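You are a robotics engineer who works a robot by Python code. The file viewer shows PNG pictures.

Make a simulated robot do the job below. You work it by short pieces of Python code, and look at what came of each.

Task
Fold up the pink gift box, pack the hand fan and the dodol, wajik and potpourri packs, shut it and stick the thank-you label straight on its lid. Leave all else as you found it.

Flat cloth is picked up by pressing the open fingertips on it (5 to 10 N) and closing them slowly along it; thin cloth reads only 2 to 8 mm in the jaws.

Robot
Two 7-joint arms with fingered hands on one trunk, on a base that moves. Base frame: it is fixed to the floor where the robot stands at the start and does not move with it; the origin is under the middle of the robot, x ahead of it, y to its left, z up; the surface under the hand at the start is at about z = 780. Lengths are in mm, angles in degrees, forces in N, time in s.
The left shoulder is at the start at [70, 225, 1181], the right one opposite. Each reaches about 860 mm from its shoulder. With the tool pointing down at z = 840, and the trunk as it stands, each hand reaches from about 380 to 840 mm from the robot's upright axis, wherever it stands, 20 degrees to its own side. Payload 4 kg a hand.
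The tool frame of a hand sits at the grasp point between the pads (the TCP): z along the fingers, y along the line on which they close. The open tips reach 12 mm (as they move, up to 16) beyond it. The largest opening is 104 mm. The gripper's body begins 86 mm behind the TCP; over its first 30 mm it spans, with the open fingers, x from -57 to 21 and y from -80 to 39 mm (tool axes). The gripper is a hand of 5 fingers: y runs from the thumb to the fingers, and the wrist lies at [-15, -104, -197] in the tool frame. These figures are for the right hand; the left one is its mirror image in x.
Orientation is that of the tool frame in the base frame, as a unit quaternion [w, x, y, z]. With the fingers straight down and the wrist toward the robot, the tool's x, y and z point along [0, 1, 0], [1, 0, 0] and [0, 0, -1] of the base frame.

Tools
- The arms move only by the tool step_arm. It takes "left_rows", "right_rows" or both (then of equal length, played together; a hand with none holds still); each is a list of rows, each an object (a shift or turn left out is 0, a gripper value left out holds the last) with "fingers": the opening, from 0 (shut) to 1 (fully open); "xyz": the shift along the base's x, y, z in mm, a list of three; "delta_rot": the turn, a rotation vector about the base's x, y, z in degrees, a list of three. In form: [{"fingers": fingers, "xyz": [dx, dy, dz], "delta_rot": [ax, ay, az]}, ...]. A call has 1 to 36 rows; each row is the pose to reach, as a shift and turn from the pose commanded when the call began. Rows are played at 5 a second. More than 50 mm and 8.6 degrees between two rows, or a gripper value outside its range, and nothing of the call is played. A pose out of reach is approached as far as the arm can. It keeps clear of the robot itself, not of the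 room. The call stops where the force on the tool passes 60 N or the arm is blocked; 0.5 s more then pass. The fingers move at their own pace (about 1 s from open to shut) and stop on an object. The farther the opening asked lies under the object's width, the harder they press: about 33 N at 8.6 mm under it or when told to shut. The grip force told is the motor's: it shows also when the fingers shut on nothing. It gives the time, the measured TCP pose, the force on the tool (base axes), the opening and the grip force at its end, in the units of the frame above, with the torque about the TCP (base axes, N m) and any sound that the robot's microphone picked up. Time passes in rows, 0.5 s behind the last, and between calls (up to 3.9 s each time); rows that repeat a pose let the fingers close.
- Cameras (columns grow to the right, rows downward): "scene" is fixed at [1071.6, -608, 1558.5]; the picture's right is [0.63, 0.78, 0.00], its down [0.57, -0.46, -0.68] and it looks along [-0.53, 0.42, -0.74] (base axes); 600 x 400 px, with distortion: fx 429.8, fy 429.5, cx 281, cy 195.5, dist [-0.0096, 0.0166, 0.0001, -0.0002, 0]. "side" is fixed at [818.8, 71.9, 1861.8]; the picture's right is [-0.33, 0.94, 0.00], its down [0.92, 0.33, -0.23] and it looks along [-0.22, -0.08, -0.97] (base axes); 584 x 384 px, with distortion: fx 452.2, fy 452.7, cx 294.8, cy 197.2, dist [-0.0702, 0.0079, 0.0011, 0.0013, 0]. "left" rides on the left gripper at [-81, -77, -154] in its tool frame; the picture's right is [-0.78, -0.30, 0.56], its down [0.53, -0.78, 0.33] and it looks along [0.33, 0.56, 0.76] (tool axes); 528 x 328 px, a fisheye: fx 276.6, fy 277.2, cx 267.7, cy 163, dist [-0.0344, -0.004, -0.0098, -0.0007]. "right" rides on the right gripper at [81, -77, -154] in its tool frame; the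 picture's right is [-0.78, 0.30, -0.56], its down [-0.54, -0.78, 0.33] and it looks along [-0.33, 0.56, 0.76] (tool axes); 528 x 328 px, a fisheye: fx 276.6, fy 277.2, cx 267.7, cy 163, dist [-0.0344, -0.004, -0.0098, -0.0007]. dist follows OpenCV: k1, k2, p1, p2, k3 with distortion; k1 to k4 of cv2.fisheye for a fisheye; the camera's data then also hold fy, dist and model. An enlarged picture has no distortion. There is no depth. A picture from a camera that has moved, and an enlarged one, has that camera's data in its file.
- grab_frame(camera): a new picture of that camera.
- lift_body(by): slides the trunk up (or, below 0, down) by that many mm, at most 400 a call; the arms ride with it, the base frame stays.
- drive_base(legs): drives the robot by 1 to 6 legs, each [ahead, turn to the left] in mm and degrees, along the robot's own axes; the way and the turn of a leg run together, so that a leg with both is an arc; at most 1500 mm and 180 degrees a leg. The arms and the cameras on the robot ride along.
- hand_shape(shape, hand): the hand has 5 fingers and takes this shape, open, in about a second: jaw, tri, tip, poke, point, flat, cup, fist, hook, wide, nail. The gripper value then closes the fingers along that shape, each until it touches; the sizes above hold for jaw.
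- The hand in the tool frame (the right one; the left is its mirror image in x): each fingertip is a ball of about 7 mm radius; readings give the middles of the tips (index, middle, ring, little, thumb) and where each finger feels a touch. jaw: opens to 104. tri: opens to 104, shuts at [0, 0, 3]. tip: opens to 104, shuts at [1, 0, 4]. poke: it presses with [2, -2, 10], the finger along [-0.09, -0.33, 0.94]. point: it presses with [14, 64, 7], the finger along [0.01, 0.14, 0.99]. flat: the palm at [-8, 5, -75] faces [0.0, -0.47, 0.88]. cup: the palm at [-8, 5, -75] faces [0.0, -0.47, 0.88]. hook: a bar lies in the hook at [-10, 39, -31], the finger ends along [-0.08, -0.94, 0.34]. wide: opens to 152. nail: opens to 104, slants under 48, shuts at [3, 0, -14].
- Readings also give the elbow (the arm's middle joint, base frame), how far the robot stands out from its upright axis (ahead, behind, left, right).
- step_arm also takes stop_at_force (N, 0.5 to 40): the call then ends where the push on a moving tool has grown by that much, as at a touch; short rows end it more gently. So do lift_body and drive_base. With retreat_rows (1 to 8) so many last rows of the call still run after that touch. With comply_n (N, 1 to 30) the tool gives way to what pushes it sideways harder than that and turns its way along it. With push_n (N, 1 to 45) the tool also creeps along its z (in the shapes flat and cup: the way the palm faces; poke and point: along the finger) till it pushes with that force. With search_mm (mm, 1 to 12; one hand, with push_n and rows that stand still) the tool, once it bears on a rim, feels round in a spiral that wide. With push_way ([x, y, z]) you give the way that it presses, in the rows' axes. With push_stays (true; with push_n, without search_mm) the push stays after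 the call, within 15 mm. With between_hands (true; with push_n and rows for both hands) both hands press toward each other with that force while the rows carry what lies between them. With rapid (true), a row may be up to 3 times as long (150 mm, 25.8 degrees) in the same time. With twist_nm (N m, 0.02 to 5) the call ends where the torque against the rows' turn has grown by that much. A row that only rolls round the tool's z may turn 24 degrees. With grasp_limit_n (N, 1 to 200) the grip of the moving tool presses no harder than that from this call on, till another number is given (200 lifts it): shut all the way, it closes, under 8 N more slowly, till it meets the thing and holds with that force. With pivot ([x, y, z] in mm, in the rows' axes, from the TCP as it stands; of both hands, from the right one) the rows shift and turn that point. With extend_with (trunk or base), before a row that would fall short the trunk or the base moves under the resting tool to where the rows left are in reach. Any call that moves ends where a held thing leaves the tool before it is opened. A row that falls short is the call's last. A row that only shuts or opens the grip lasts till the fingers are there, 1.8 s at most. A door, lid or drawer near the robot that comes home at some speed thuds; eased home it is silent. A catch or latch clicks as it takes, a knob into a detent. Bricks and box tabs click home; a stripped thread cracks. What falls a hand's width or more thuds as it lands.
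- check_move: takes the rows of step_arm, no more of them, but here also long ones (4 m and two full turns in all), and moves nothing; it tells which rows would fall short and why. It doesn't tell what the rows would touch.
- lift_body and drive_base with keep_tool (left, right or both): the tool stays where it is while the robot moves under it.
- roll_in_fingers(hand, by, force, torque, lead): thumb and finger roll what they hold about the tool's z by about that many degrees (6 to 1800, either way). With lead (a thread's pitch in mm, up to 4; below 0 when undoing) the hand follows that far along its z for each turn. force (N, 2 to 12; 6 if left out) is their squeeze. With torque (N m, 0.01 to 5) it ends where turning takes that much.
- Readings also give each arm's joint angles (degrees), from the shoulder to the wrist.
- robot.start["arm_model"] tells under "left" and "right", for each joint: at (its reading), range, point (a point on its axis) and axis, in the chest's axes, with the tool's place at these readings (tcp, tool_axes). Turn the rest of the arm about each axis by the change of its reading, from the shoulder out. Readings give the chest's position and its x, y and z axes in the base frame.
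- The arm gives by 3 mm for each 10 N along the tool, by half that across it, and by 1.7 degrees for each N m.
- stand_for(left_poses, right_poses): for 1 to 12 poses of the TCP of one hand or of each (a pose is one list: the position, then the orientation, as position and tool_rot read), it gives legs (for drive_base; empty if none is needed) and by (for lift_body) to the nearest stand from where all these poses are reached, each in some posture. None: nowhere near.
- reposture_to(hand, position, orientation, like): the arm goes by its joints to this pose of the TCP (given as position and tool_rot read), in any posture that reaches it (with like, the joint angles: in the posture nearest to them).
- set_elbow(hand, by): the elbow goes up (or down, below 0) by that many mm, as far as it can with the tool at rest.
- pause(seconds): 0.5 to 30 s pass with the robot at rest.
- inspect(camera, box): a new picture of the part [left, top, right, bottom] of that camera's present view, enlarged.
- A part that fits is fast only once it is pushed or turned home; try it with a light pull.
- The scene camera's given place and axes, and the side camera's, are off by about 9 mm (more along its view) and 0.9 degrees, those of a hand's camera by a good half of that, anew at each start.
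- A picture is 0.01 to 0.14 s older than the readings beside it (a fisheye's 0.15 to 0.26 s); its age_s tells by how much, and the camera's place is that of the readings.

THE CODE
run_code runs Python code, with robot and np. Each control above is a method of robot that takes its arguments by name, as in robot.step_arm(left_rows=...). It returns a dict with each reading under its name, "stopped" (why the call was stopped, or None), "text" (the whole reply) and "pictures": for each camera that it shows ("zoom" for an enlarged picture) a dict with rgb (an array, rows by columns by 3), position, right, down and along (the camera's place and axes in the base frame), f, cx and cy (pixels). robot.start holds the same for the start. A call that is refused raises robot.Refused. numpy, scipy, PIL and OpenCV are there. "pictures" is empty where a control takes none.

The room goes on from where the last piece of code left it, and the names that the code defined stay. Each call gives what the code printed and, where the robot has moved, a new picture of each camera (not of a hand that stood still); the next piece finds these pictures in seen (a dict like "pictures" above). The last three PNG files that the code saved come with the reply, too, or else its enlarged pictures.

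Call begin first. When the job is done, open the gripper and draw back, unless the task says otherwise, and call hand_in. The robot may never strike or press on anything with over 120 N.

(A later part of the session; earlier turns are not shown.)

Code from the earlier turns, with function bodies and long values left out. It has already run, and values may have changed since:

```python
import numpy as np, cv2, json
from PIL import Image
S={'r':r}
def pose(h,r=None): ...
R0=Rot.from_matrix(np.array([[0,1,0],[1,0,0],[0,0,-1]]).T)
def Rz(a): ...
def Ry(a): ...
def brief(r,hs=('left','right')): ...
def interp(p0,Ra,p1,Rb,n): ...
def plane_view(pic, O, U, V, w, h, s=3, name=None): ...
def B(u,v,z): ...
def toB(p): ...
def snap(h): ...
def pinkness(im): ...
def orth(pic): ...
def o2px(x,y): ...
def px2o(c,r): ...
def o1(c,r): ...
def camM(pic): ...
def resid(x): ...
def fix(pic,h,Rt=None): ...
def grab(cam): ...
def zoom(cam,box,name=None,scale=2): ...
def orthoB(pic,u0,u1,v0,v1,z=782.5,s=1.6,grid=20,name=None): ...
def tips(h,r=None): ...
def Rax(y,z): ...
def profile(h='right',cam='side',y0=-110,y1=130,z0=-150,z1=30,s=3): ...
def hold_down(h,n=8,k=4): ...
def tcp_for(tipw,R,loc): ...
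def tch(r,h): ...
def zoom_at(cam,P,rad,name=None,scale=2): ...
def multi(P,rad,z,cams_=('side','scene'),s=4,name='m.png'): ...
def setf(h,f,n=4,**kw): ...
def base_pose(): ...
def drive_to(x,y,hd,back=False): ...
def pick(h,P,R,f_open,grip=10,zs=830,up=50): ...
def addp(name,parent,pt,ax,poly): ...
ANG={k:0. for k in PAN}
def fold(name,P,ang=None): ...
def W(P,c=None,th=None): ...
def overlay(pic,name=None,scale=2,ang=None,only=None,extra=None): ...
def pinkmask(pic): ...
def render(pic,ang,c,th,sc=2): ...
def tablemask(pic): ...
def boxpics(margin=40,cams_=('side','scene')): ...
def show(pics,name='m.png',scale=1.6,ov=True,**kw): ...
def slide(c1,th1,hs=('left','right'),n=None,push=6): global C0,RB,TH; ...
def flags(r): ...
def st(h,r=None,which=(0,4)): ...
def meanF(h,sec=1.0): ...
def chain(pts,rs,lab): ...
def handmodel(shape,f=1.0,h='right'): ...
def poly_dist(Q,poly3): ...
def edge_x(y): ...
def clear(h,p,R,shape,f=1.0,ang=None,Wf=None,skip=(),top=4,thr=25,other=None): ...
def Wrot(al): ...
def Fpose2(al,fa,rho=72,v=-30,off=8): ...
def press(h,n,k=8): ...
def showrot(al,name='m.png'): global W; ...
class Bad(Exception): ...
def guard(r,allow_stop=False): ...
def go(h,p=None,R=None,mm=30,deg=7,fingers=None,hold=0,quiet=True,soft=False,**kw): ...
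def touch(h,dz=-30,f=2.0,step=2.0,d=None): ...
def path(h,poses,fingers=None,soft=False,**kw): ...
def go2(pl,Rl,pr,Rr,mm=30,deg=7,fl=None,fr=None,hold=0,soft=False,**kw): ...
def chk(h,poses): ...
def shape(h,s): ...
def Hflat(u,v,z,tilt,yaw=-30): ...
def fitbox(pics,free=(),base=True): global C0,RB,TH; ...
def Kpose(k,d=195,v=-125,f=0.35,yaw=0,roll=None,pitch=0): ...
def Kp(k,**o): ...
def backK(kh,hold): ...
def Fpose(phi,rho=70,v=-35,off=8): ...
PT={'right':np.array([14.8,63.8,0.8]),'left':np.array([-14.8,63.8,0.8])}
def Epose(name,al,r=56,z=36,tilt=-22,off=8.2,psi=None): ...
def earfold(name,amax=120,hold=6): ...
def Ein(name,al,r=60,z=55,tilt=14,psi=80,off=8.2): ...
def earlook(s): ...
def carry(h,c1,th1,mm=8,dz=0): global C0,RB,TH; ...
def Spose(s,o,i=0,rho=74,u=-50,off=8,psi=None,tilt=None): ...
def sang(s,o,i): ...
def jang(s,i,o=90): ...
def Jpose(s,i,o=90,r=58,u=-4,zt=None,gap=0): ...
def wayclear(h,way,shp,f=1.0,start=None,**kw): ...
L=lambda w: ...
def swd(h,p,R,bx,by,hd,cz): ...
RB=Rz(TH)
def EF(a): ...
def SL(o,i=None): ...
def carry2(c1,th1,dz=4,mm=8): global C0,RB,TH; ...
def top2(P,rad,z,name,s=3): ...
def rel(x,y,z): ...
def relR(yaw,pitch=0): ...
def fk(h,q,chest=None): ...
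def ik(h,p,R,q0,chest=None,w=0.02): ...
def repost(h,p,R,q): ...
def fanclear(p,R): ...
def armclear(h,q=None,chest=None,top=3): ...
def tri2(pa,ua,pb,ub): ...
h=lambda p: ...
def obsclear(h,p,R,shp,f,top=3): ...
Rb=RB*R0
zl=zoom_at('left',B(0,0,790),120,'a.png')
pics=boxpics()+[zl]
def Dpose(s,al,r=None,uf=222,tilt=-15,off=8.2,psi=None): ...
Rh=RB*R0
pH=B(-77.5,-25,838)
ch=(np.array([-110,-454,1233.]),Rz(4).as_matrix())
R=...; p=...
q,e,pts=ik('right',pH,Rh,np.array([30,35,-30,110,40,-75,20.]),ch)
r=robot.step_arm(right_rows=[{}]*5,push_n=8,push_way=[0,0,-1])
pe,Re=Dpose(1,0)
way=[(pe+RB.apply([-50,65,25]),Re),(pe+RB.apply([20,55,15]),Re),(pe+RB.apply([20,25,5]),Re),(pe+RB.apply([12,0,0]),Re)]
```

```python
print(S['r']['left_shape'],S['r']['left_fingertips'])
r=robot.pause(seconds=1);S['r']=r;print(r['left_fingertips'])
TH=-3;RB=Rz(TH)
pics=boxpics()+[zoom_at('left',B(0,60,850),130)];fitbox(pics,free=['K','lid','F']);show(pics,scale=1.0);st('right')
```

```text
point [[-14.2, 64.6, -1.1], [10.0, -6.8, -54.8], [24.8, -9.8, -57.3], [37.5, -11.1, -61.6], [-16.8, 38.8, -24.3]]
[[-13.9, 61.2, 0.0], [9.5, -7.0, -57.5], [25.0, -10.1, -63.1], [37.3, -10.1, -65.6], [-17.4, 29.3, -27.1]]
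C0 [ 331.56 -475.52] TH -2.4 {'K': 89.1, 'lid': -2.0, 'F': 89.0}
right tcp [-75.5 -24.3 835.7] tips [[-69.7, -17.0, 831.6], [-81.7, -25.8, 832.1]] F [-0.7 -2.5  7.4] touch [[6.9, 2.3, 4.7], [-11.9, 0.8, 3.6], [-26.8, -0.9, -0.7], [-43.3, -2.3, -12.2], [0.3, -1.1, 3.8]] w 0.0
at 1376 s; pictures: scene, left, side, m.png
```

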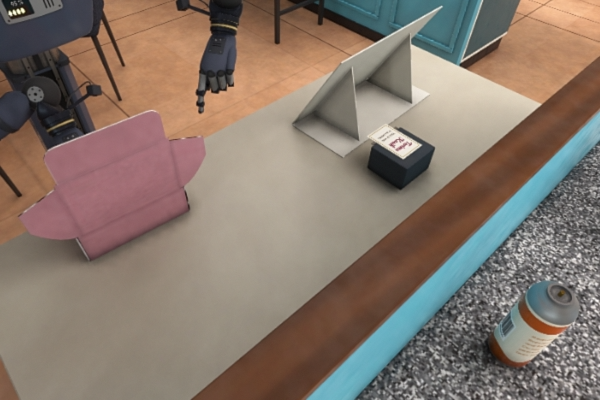

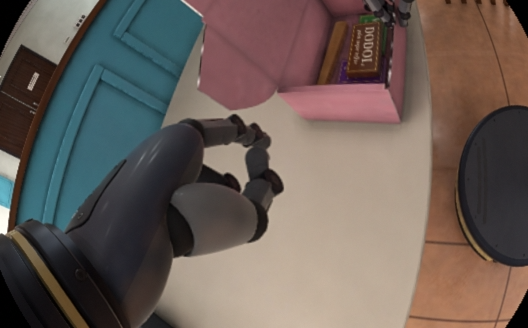

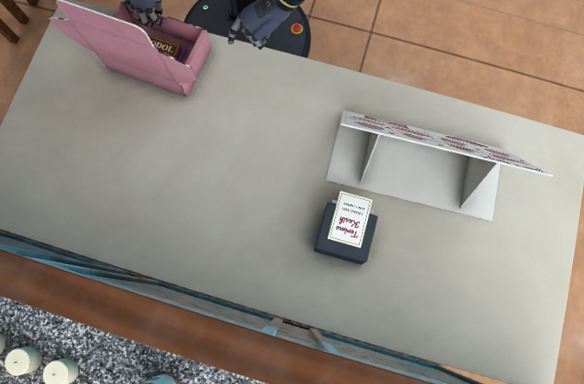

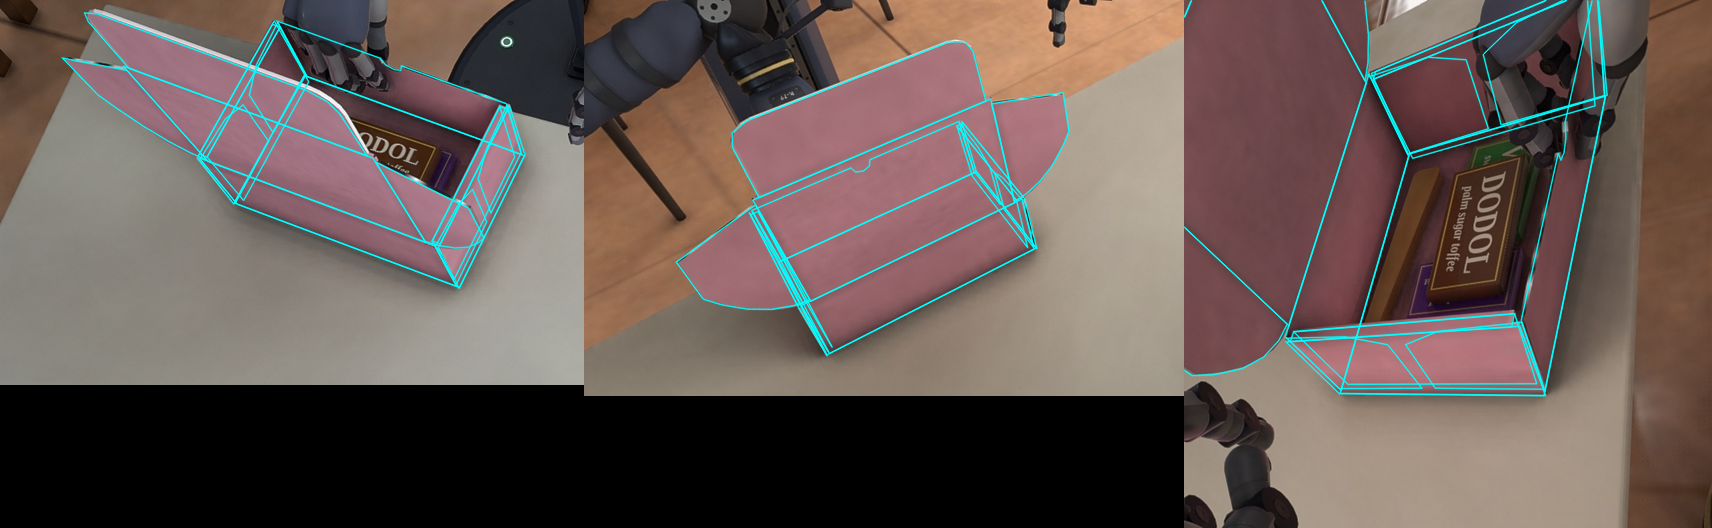

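```python
pe,Re=Dpose(1,0)
way=[(pe+RB.apply([-50,60,25]),Re),(pe+RB.apply([18,50,15]),Re),(pe+RB.apply([18,25,5]),Re),(pe+RB.apply([10,0,0]),Re)]
print(chk('left',way),[obsclear('left',*w,'point',1,1) for w in way])
for w in way:
    go('left',*w,mm=18);print(armclear('left')[0],S['r']['left_joint angles'])
print(S['r']['left_fingertips'][0])
for seg in([-3,0,5,10,15,20,25,30],[35,40,45,50,55,60]):
    path('left',[Dpose(1,a) for a in seg],soft=True);st('left',which=(0,))
st('right',which=())
ANG['dL']=55;ANG['lid']=5
pics=boxpics();fitbox(pics,free=['lid','dL']);show(pics+[zoom_at('right',B(40,110,930),110)],scale=1.0)
```

```text
every row is in reach [[(66, 'card', 'wristT')], [(81, 'card', 'wristT')], [(99, 'card', 'wristT')], [(119, 'card', 'wristT')]]
(60, 'card', 'fore') [48.5, 37.6, -35.6, 67.8, 103.3, -97.7, -85.2]
(68, 'card', 'fore') [60.7, 25.4, -39.3, 40.9, 97.4, -100.1, -96.4]
(89, 'card', 'fore') [58.6, 24.1, -39.4, 44.8, 96.5, -97.2, -93.1]
(103, 'card', 'fore') [55.4, 24.4, -38.9, 50.9, 96.4, -94.8, -90.1]
[-13.9, 61.2, 0.0]
left tcp [ 79.5 228.1 915.2] tips [[61.5, 169.3, 930.1]] F [ 2.6  0.7 -0.1] touch [[-18.3, 66.6, 6.2], None, None, None, None] w 0.0  
left tcp [ 50.4 205.8 913.5] tips [[36.2, 146.0, 928.9]] F [ 1.1  2.5 -1.4] touch [[-19.5, 66.7, 6.9], None, None, None, None] w 0.0  
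right tcp [-75.3 -23.8 836.3] tips [] F [-1.5 -1.5  8.3] touch [[6.1, 0.9, 4.8], [-9.8, 0.6, 3.7], [-26.3, -0.5, -0.8], [-41.6, -3.6, -12.1], [-0.6, -2.3, 2.6]] w 0.0  
C0 [ 331.64 -474.56] TH -2.9 {'lid': 6.3, 'dL': 54.3}
at 1386 s; pictures: scene, left, side, m.png
```

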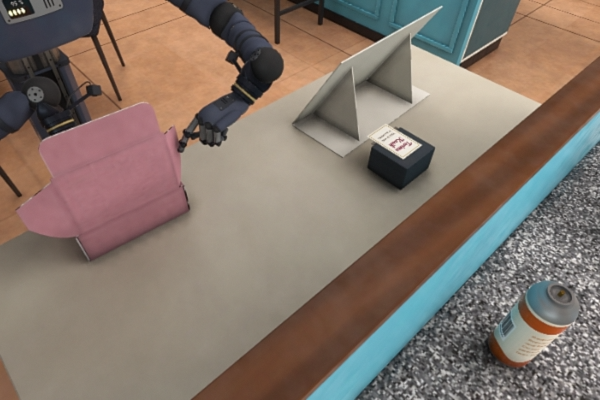

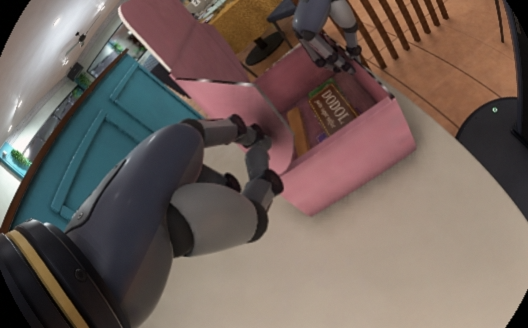

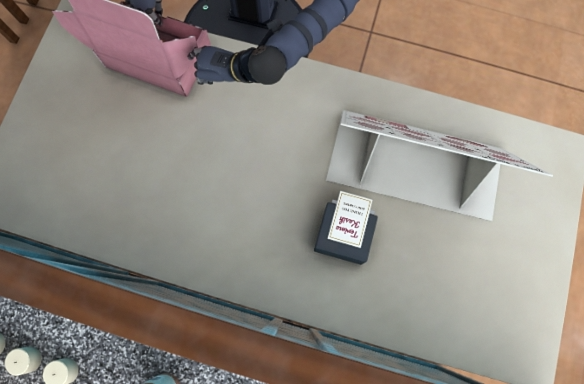

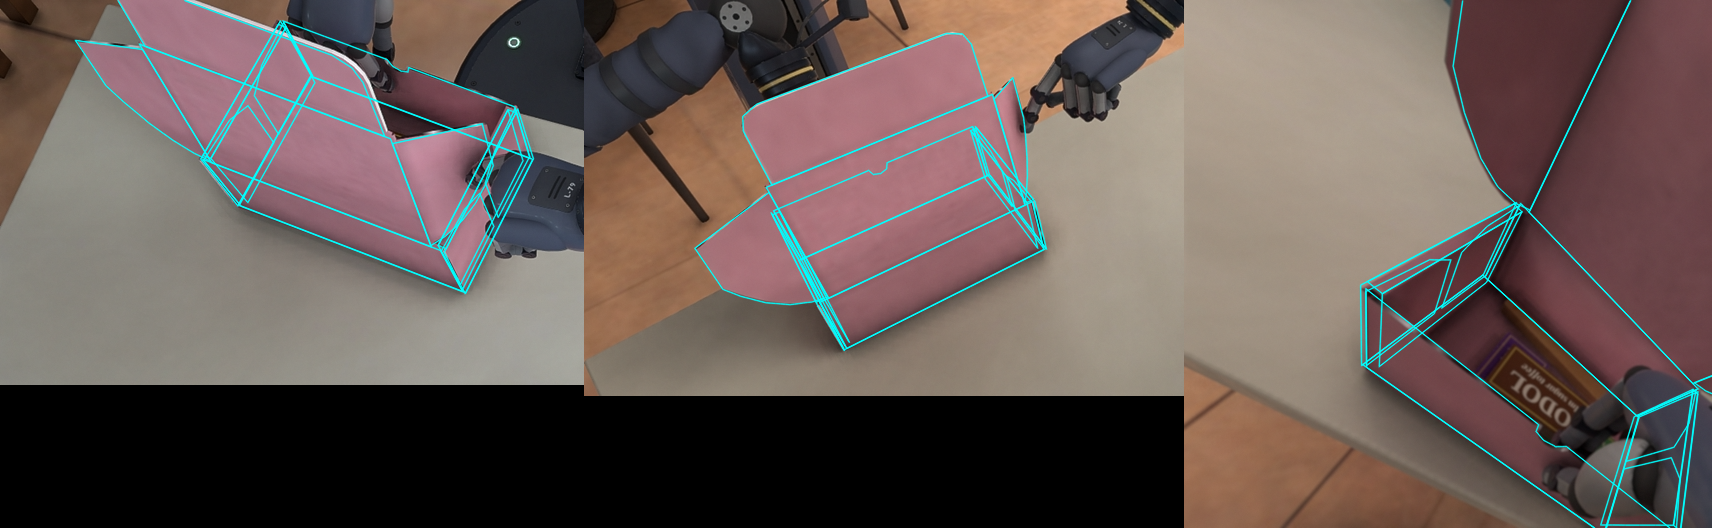

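```python
ANG['lid']=0
for seg in([65,70,75,80,85,90],[95,100,105,109,112,115]):
    path('left',[Dpose(1,a) for a in seg],soft=True);st('left',which=(0,))
print(meanF('left',5))
path('left',[Dpose(1,a) for a in(108,100,92,84,76,68)],soft=True);st('left',which=(0,))
p,R=pose('left');go('left',p+RB.apply([-40,60,10]),R,mm=15)
ANG['dL']=84
pics=boxpics();fitbox(pics,free=['lid','dL']);show(pics+[zoom_at('right',B(40,110,930),110)],scale=1.0)
```

```text
left tcp [ 28.7 180.9 910.8] tips [[20.5, 118.7, 927.7]] F [ 0.9  0.5 -0.2] touch [[-19.9, 67.4, 5.2], None, None, None, None] w 0.0  
left tcp [ 29.4 158.2 912.9] tips [[27.8, 94.8, 929.9]] F [-0.8  1.1  0.5] touch [[-10.0, 70.1, 5.1], None, None, None, None] w 96.1  
[-0.54  1.5   0.52]
left tcp [ 42.8 200.4 914. ] tips [[30.3, 139.0, 930.9]] F [-0.2  0.2 -0.2] touch None w 96.0  
C0 [ 330.76 -474.8 ] TH -2.9 {'lid': 1.1, 'dL': 82.4}
at 1397 s; pictures: scene, left, side, m.png
```

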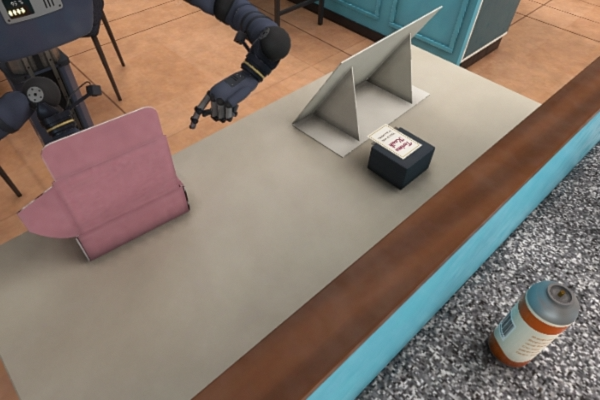

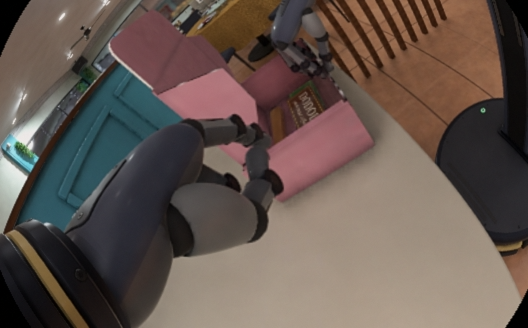

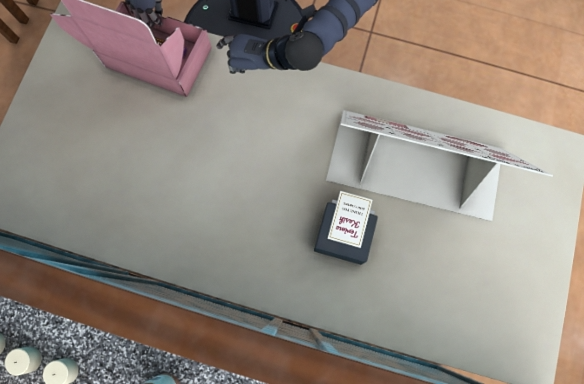

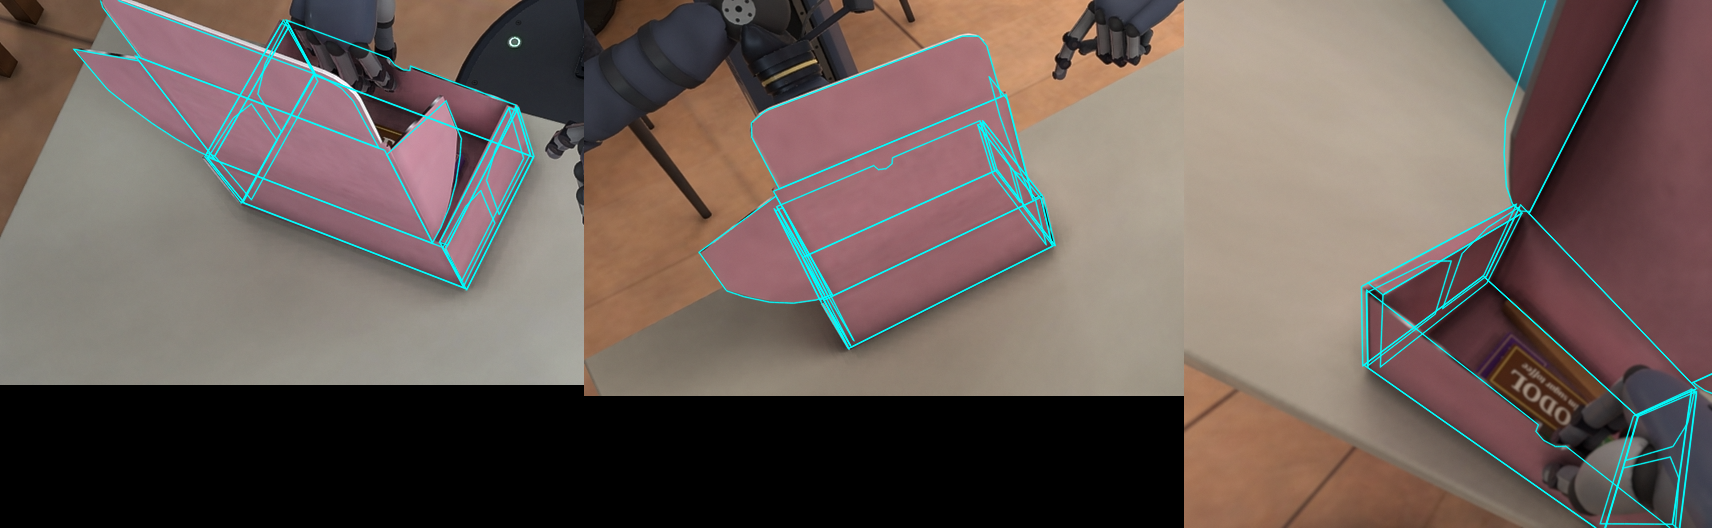

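```python
ANG['dL']=84
r=robot.step_arm(right_rows=[{'xyz':[0,0,2],'fingers':f} for f in(0.0,0.15,0.35,0.35)]);S['r']=r;st('right')
p,R=pose('right');go('right',p+[0,0,75],R,mm=15)
go('right',B(-70,-170,950),RB*Rz(25)*R0,mm=25);go('right',B(-30,-290,950),RB*Rz(60)*R0,mm=25);shape('right','point')
go('left',B(-70,200,950),RB*Rz(-45)*R0,mm=25);shape('left','jaw');setf('left',0.35,3)
Rh=RB*R0;pH=B(-77.5,25,838)
way=[(B(-82,100,935),RB*Rz(-10)*R0),(pH+[0,0,70],Rh),(pH,Rh)];wayclear('left',way,'jaw',0.35);print(chk('left',way))
for w in way: go('left',*w,mm=15)
st('left');setf('left',0.15,2);setf('left',0.0,5,grasp_limit_n=25);st('left')
r=robot.step_arm(left_rows=[{}]*5,push_n=8,push_way=[0,0,-1]);S['r']=r;st('left')
TH=2;RB=Rz(TH);C0=np.array([331,-469,0.])
pics=boxpics()+[zoom_at('right',B(0,-60,850),130)];fitbox(pics,free=['lid','dL']);show(pics,scale=1.0);brief(S['r'])
```

```text
right tcp [-75.9 -26.3 835.2] tips [[-50.8, -17.5, 832.0], [-102.1, -28.7, 832.4]] F [ 0.3 -0.8  0.3] touch None w 34.8  
t 1401.4 stopped=None
 left p=[347.4, -213.9, 921.9] q=[0.134, 0.991, -0.008, -0.003] F=[-0.6, 0.4, 0.2] M=[-0.01, 0.01, 0.02] w=96.0 gf=0.0
   j=[32.4, 46.1, -29.9, 91.5, 103.6, -83.7, -71.6] el=[67.8, 16.9, 1044.5]
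 right p=[256.6, -534.5, 921.3] q=[0.002, 0.653, 0.757, 0.001] F=[-0.1, 0.3, 0.1] M=[0.01, 0.02, -0.01] w=35.0 gf=0.0
   j=[19.8, 32.5, -51.7, 143.9, 6.4, -105.5, 56.8] el=[97.5, -831.4, 965.4]
  * right hand out of reach, approached as far as the arm can: row 2 (row 2: joint 4 at its end (1 is at the shoulder); short by 4.0 mm and 0.0 degrees)
  * right joints allow a turn about the tool's z of: [10.0, 0.0]
Traceback (most recent call last):
  File "code170", line 5, in <module>
    go('right',B(-70,-170,950),RB*Rz(25)*R0,mm=25);go('right',B(-30,-290,950),RB*Rz(60)*R0,mm=25);shape('right','point')
    ~~^^^^^^^^^^^^^^^^^^^^^^^^^^^^^^^^^^^^^^^^^^^^
  File "code51", line 10, in go
    guard(r,soft)
    ~~~~~^^^^^^^^
  File "code51", line 3, in guard
    if any('out of reach' in f for f in flags(r)): brief(r);raise Bad('reach')
                                                            ^^^^^^^^^^^^^^^^^^
Bad: reach
at 1401 s; pictures: scene, right, side
```

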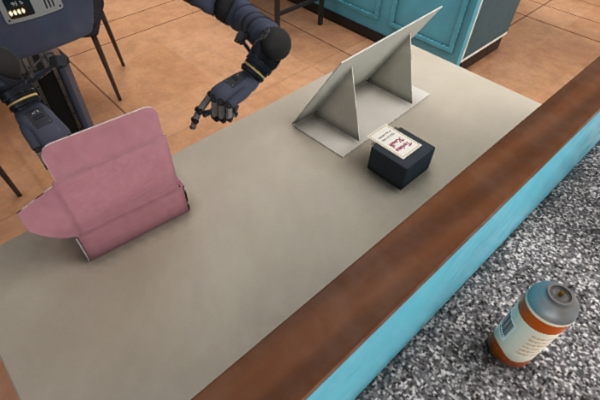

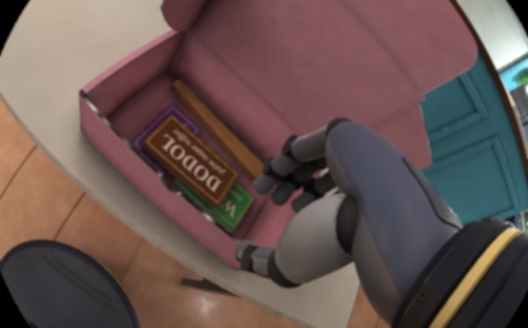

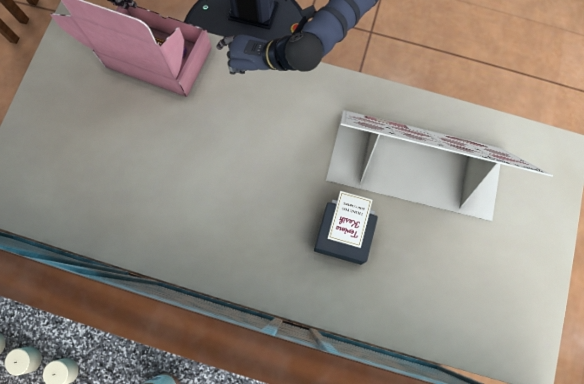

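```python
r=robot.lift_body(by=60,keep_tool='both');S['r']=r
way=[(B(-25,-150,925),RB*Rz(25)*R0),(B(-15,-280,930),RB*Rz(65)*R0)];wayclear('right',way,'jaw',0.35);print(chk('right',way))
for w in way: go('right',*w,mm=25)
shape('right','point')
go('left',B(-50,230,930),RB*Rz(-60)*R0,mm=25);shape('left','jaw');setf('left',0.35,3)
Rh=RB*R0;pH=B(-77.5,25,838)
way=[(B(-75,130,910),RB*Rz(-35)*R0),(B(-77,60,900),RB*Rz(-10)*R0),(pH+[0,0,55],Rh),(pH,Rh)];wayclear('left',way,'jaw',0.35);print(chk('left',way))
```

```text
[ -25. -150.  925.] (41, 'dR', 'ri1')
  [ -15. -280.  930.] (38, 'dR', 'ri1')
every row is in reach
  [-75. 130. 910.] (19, 'dL', 'ri1')
  [-77.  60. 900.] (18, 'dL', 'ri1')
  [-77.5  25.  893. ] (26, 'F', 'thT')
  [-77.5  25.  838. ] (16, 'F', 'thT')
every row is in reach
at 1412 s; pictures: scene, right, left, side
```

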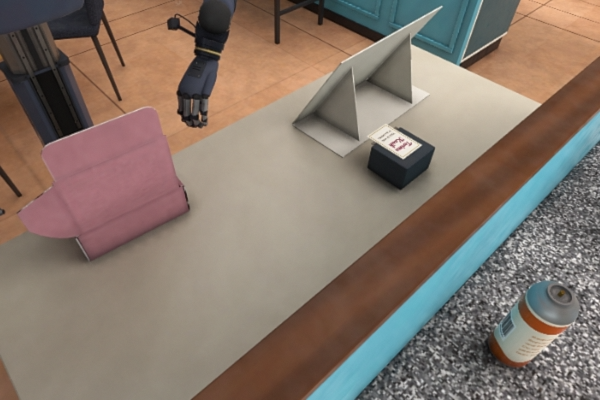

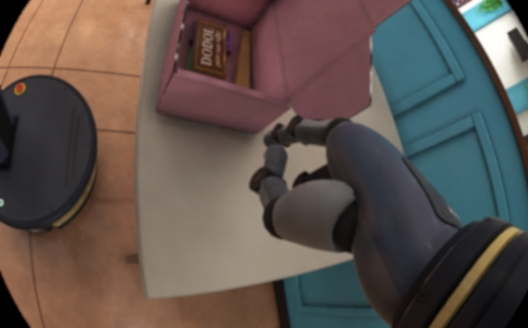

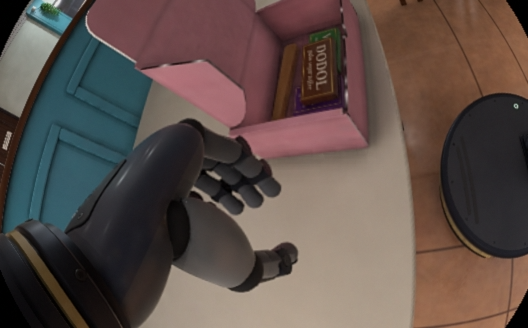

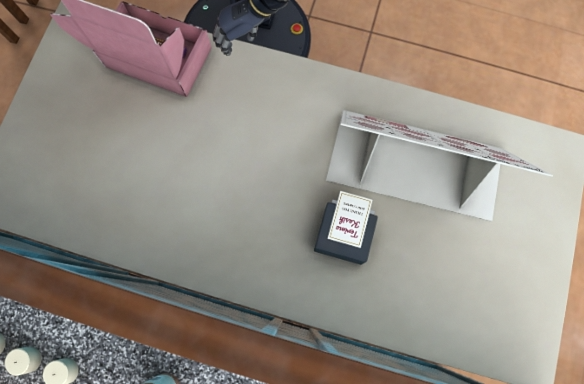

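```python
for w in way: go('left',*w,mm=15)
st('left');setf('left',0.15,2);setf('left',0.0,5,grasp_limit_n=25);st('left')
r=robot.step_arm(left_rows=[{}]*5,push_n=8,push_way=[0,0,-1]);S['r']=r;st('left')
TH=2;RB=Rz(TH);C0=np.array([331,-469,0.])
pics=boxpics()+[zoom_at('right',B(0,-60,850),130)];fitbox(pics,free=['lid','dL']);show(pics,scale=1.0)
pe,Re=Dpose(-1,0)
way=[(pe+RB.apply([-50,-60,25]),Re),(pe+RB.apply([18,-50,15]),Re),(pe+RB.apply([18,-25,5]),Re),(pe+RB.apply([10,0,0]),Re)]
wayclear('right',way,'point');print(chk('right',way+[Dpose(-1,a) for a in(0,30,60,90,115)]),swd('right',*way[1],*base_pose()[0],base_pose()[1],S['r']['chest position'][2]))
```

```text
left tcp [-76.5  26.8 838.8] tips [[-50.8, 21.6, 834.2], [-102.1, 27.1, 836.1]] F [-0.1  0.4 -0.6] touch None w 35.4  
left tcp [-76.6  26.5 838.6] tips [[-71.9, 21.5, 834.6], [-84.5, 25.7, 835.4]] F [-0.  -1.   0.3] touch [[-6.0, 0.8, 4.1], [11.2, -0.2, 3.3], [27.4, -0.8, -0.7], [42.5, -2.3, -11.8], [0.0, -2.7, 3.5]] w 0.1  
left tcp [-76.5  26.9 838.4] tips [[-71.8, 21.9, 834.4], [-83.5, 26.7, 835.3]] F [-0.   0.5  7.2] touch [[-5.3, 1.3, 3.5], [10.4, -0.9, 2.4], [26.5, -2.2, -0.2], [43.3, -4.0, -11.7], [-0.2, -4.1, 3.3]] w 0.1  
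C0 [ 330.52 -470.6 ] TH 1.2 {'lid': 1.4, 'dL': 93.9}
  [  59.2 -289.2  936.8] (54, 'dR', 'ixT')
  [ 127.2 -279.2  926.8] (31, 'dR', 'ixT')
  [ 127.2 -254.2  916.8] (20, 'dR', 'ixT')
  [ 119.2 -229.2  911.8] (10, 'dR', 'ixT')
every row is in reach 605
at 1422 s; pictures: scene, left, side, m.png
```

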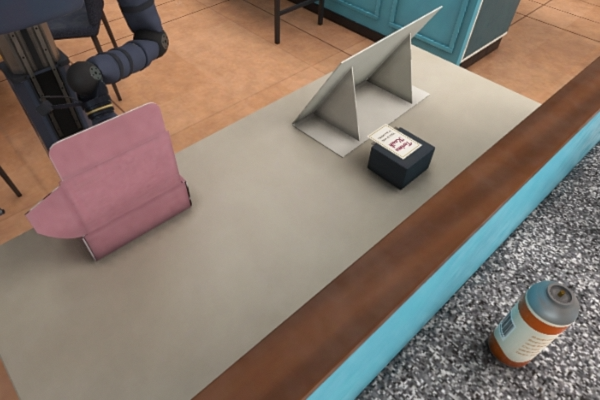

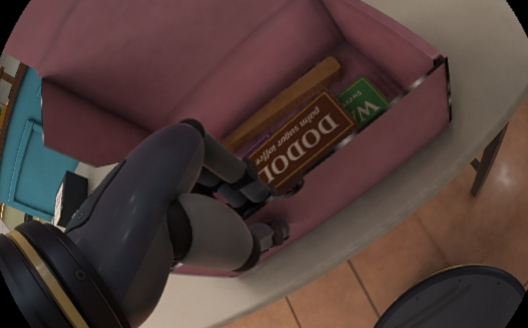

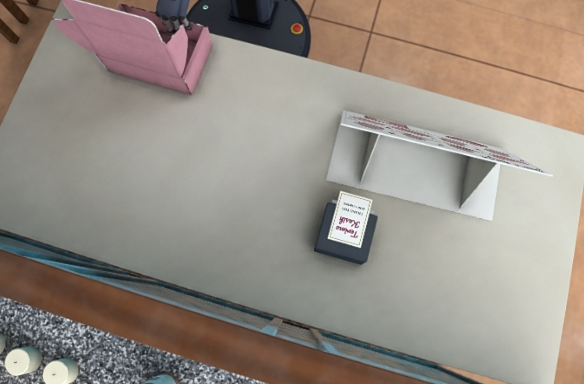

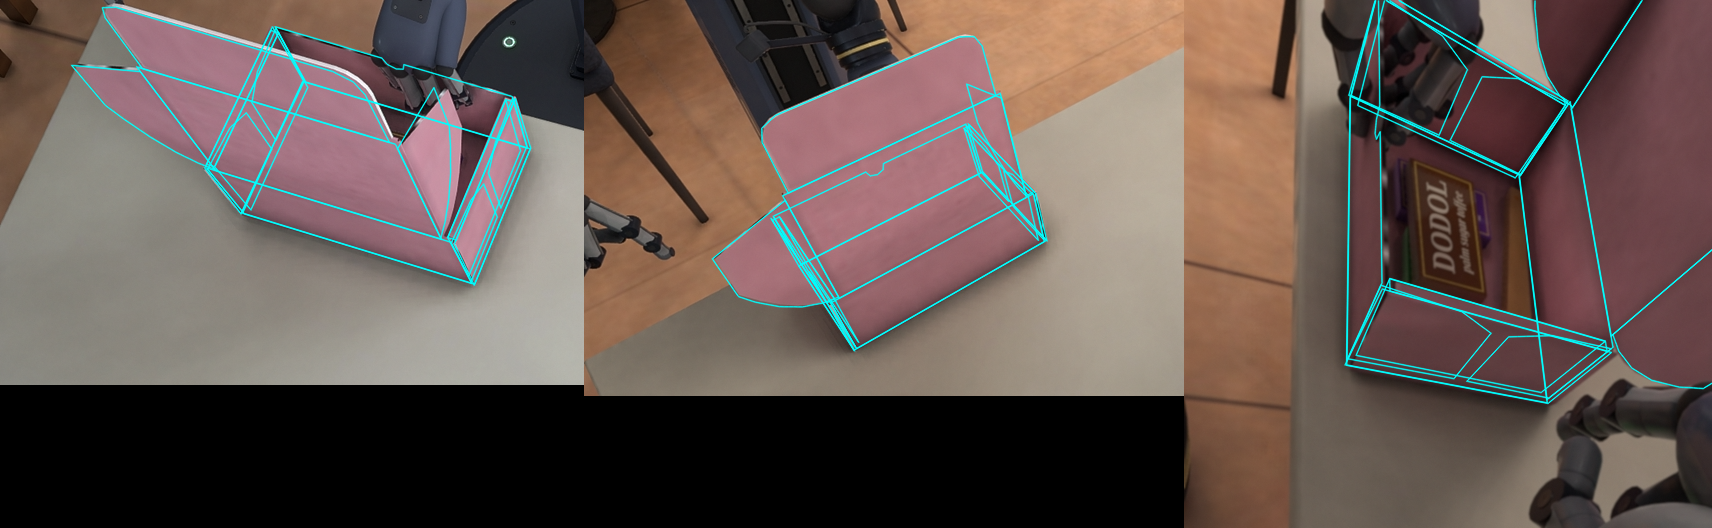

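```python
ANG['dL']=84;ANG['lid']=1.0
for w in way: go('right',*w,mm=18)
brief(S['r'],('right',));print(S['r']['right_fingertips'][0])
for seg in([-3,0,5,10,15,20,25,30],[35,40,45,50,55,60],[65,70,75,80,85,90],[95,100,105,109,112,115]):
    path('right',[Dpose(-1,a) for a in seg],soft=True);st('right',which=(0,))
    if S['r']['stopped'] or (seg[-1]>20 and not tch(S['r'],'right')): break
else:
    print(meanF('right',5))
    path('right',[Dpose(-1,a) for a in(108,100,92,84,76,68)],soft=True);st('right',which=(0,))
    p,R=pose('right');go('right',p+RB.apply([-40,-60,10]),R,mm=15)
    ANG['dR']=84
st('left',which=())
pics=boxpics();fitbox(pics,free=['lid']);show(pics+[zoom_at('left',B(40,-60,930),130)],scale=1.0)
```

```text
t 1427.8 stopped=None
 right p=[454.3, -697.7, 912.4] q=[-0.01, -0.083, 0.988, 0.129] F=[-1.1, 0.7, 0.3] M=[-0.01, 0.0, 0.0] w=0.0 gf=0.0
   j=[48.0, 41.9, -47.2, 54.9, 111.0, -86.4, -97.6] el=[193.4, -867.3, 1132.4]
  * left_touch: [[-4.8, 1.1, 4.0], [10.9, -1.1, 3.5], [27.1, -1.3, 0.0], [42.6, -3.3, -12.6], [0.2, -2.7, 2.6]]
  * right joints allow a turn about the tool's z of: [250.0, -80.0]
[14.4, 62.7, -0.3]
right tcp [  78.3 -224.8  913.3] tips [[61.7, -167.7, 928.3]] F [ 0.7 -0.7 -0.8] touch [[18.6, 66.3, 6.3], None, None, None, None] w 95.8  
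right tcp [  45.7 -209.6  910.7] tips [[31.6, -148.8, 926.8]] F [ 1.4 -2.1 -0.7] touch [[18.9, 68.1, 5.5], None, None, None, None] w 0.0  
right tcp [  28.  -180.7  912. ] tips [[20.7, -119.3, 928.9]] F [ 0.5 -1.5 -0.1] touch [[12.1, 68.8, 4.7], None, None, None, None] w 0.0  
right tcp [  27.7 -158.4  910.7] tips [[26.5, -96.7, 927.6]] F [-1.1 -3.2  0.2] touch [[10.0, 68.6, 4.8], None, None, None, None] w 96.2  
[-0.18 -1.35  0.21]
right tcp [  38.2 -201.   910.7] tips [[25.5, -140.9, 926.0]] F [ 0.2 -0.6  0.1] touch None w 96.3  
left tcp [-74.6  27.3 836. ] tips [] F [-1.4  1.7  8.3] touch [[-4.2, 2.4, 5.1], [10.6, 0.7, 4.2], [28.3, -2.2, 0.9], [43.6, -3.6, -13.3], [-0.2, -0.8, 2.2]] w 0.1  
C0 [ 332.92 -468.92] TH 3.0 {'lid': 2.0}
at 1443 s; pictures: scene, right, side, m.png
```

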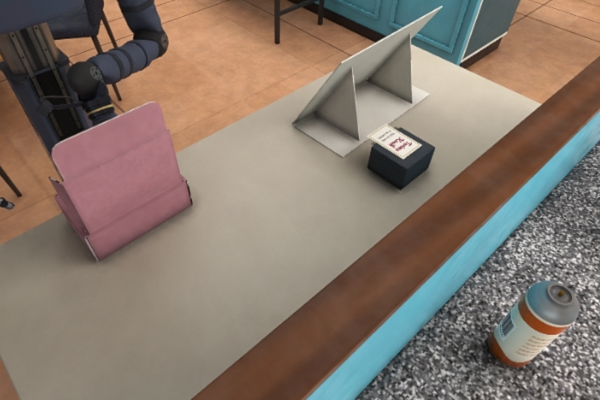

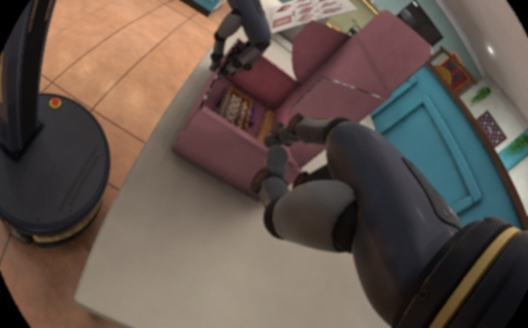

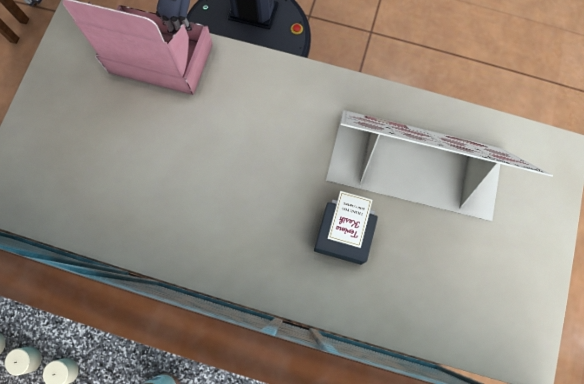

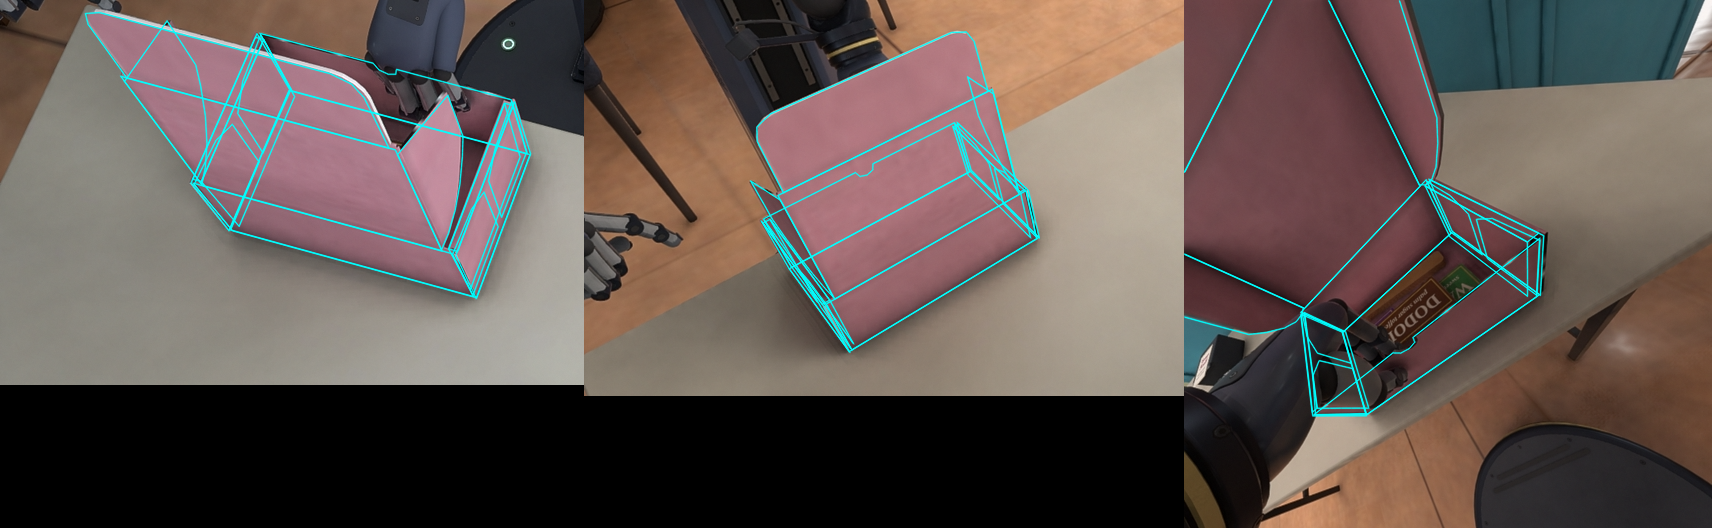

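```python
def Tpose(t,lam=None,r=58,v=-8,dl=None):
    a=dict(ANG);a['tuck']=t
    if lam is not None: a['lid']=lam+90-ANG['K']
    P=W(fold('tuck',[[310+r,v,0]],a))[0];tot=a['K']-90+a['lid']+t
    if dl is None: dl=np.interp(t,[0,40,108],[-12,0,10])
    R=RB*Ry(-tot+dl)*Rz(5.5)*R0
    return tcp_for(P,R,[0,0,3.5]),R
ch=(np.array(S['r']['chest position']),np.array(S['r']['chest axes']).T);print(ch[0])
q=np.array([50,35,-40,100,40,-90,20.])
for t in(0,20,40,60,80,95,108):
    a=dict(ANG);a['tuck']=t;p,R=Tpose(t);q,e,pts=ik('right',p,R,q,ch)
    print(t,toB(p),clear('right',p,R,'jaw',0,ang=a,skip=('thT','ixT','miT','riT','liT'),top=3,thr=60),q.round(0),round(e,1),pts[3].round(0),swd('right',p,R,*base_pose()[0],base_pose()[1],ch[0][2]))
```

```text
[-110.3 -454.6 1293. ]
0 [  73.6   -8.  1076.9] [(-1, 'tuck', 'ix2'), (56, 'lid', 'th2')] [  43.   20.  -49.  124.    9. -102.   50.] 0.0 [ 205. -755. 1070.] 337
20 [  53.    -8.  1072.7] [(0, 'tuck', 'ix2'), (57, 'lid', 'th2')] [ 37.  24. -58. 132. -10. -95.  55.] 0.0 [ 177. -779. 1053.] 299
40 [  35.1   -8.  1061.8] [(1, 'tuck', 'ix2'), (56, 'lid', 'mi2')] [ 31.  28. -69. 133. -34. -88.  63.] 0.0 [ 144. -803. 1040.] 290
60 [  21.7   -8.  1045.4] [(1, 'tuck', 'ix2'), (55, 'lid', 'mi2')] [ 27.  32. -80. 127. -62. -82.  78.] 0.0 [ 120. -821. 1035.] 323
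80 [  14.8   -8.  1025.4] [(2, 'tuck', 'ix2'), (55, 'lid', 'mi2')] [ 26.  31. -88. 113. -85. -85.  94.] 0.0 [ 116. -818. 1031.] 388
95 [  14.3   -8.  1009.4] [(2, 'tuck', 'th2'), (54, 'lid', 'mi2')] [ 27.  28. -91.  99. -98. -92. 104.] 0.0 [ 121. -800. 1025.] 446
108 [ 17.2  -8.  996. ] [(2, 'tuck', 'th2'), (20, 'F', 'wrist0'), (52, 'eFL', 'camT')] [  28.   23.  -93.   85. -107.  -99.  111.] 0.0 [ 128. -776. 1018.] 500
at 1443 s; pictures: none, as the robot has not moved
```

```python
r=robot.step_arm(left_rows=[{'xyz':[0,0,2],'fingers':f} for f in(0.0,0.15,0.35,0.35)]);S['r']=r
Rh=RB*R0
way=[(B(-77,26,895),Rh),(B(-80,60,902),RB*Rz(-10)*R0),(B(-80,135,910),RB*Rz(-35)*R0),(B(-30,250,930),RB*Rz(-65)*R0)];wayclear('left',way,'jaw',0.35);print(chk('left',way))
for w in way: go('left',*w,mm=18)
r=robot.drive_base(legs=[[-35,0]],keep_tool='both');S['r']=r;print(base_pose())
go('right',B(10,-280,960),RB*Rz(60)*R0,mm=25);shape('right','jaw');setf('right',0.35,3)
pics=boxpics()+[zoom_at('left',B(20,60,900),150)];fitbox(pics,free=['lid']);show(pics,scale=1.0)
p0,Ra=Tpose(0)
way=[(B(50,-240,1060),RB*Ry(-15)*Rz(30)*R0),(B(62,-190,1125),RB*Ry(-20)*Rz(10)*R0),(p0+RB.apply([-4,0,48]),RB*Ry(-18)*Rz(5.5)*R0),(p0,Ra)];wayclear('right',way,'jaw',0.35);print(chk('right',way))
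```

```text
[-77.  26. 895.] (15, 'F', 'thT')
  [-80.  60. 902.] (28, 'F', 'thT')
  [-80. 135. 910.] (21, 'dL', 'ri1')
  [-30. 250. 930.] (25, 'dL', 'mi1')
every row is in reach
(array([-144.8, -457.6]), np.float64(3.9966286002773006))
C0 [ 332.2 -469.4] TH 3.0 {'lid': 2.0}
  [  50. -240. 1060.] (103, 'tuck', 'ix1')
  [  62. -190. 1125.] (83, 'tuck', 'ixT')
  [  69.6   -8.  1124.9] (26, 'tuck', 'thT')
  [  73.6   -8.  1076.9] (14, 'tuck', 'ixT')
every row is in reach
at 1458 s; pictures: scene, right, left, side, m.png
```

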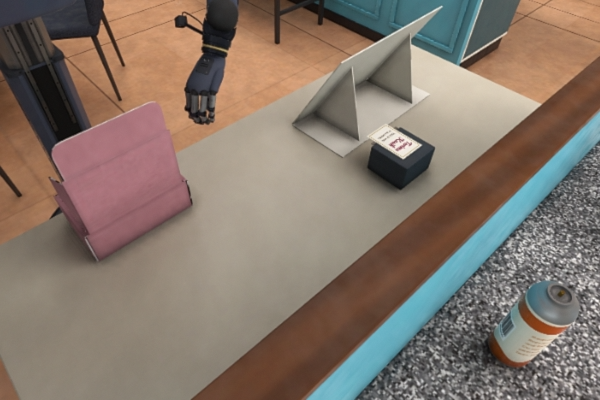

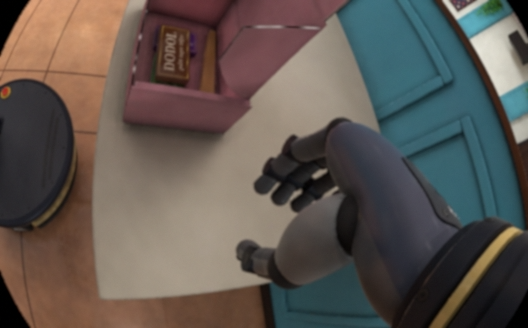

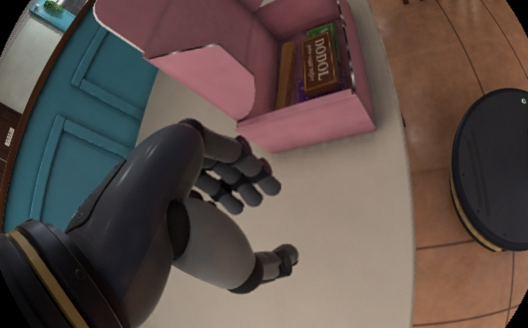

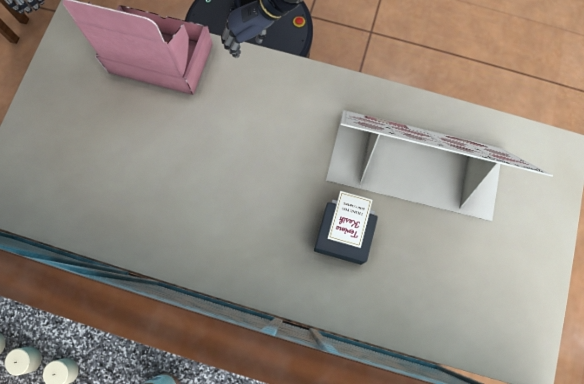

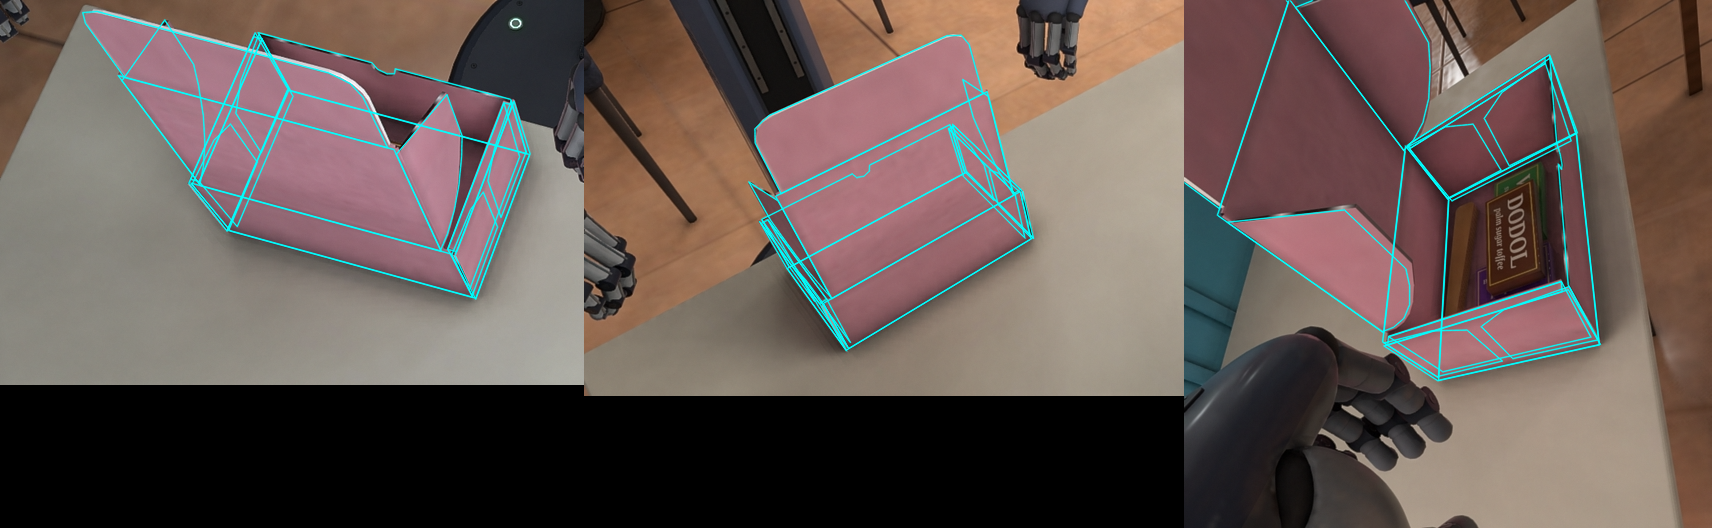

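```python
for w in way[:3]: go('right',*w,mm=22);print(S['r']['right_joint angles'],S['r']['right_elbow'])
go('right',*way[3],mm=8,deg=2,soft=True);st('right')
setf('right',0.15,2);setf('right',0.0,5,grasp_limit_n=33);st('right');print(S['r']['right_gripper_force'],meanF('right'))
print(chk('right',[Tpose(t) for t in range(0,109,6)]))
show([zoom_at('scene',B(70,0,1040),120),zoom_at('right',B(70,0,1060),70)],scale=1.3)
```

```text
[34.2, 73.4, -39.4, 121.5, 56.1, -46.5, 16.9] [35.2, -980.4, 1212.8]
[41.8, 60.1, -37.7, 131.1, 34.6, -72.9, 46.5] [87.8, -947.7, 1171.1]
[55.1, 23.7, -54.7, 121.3, 15.2, -99.7, 56.4] [207.7, -773.9, 1126.6]
right tcp [  74.2   -8.1 1079.4] tips [[98.6, 1.2, 1081.2], [49.7, -11.0, 1069.9]] F [ 0.3 -0.9  0.1] touch None w 36.8  
right tcp [  73.8   -5.6 1078.5] tips [[80.3, 1.8, 1075.3], [68.3, -5.2, 1075.2]] F [-0.5 -0.4  0.3] touch [[6.7, 3.0, 2.3], [-10.7, -0.2, 2.3], [-26.8, -0.8, -0.6], [-42.2, -0.4, -12.3], [0.1, -0.5, 2.5]] w 0.0  
33.2 [-0.29 -0.49  0.51]
every row is in reach
at 1469 s; pictures: scene, right, side, m.png
```

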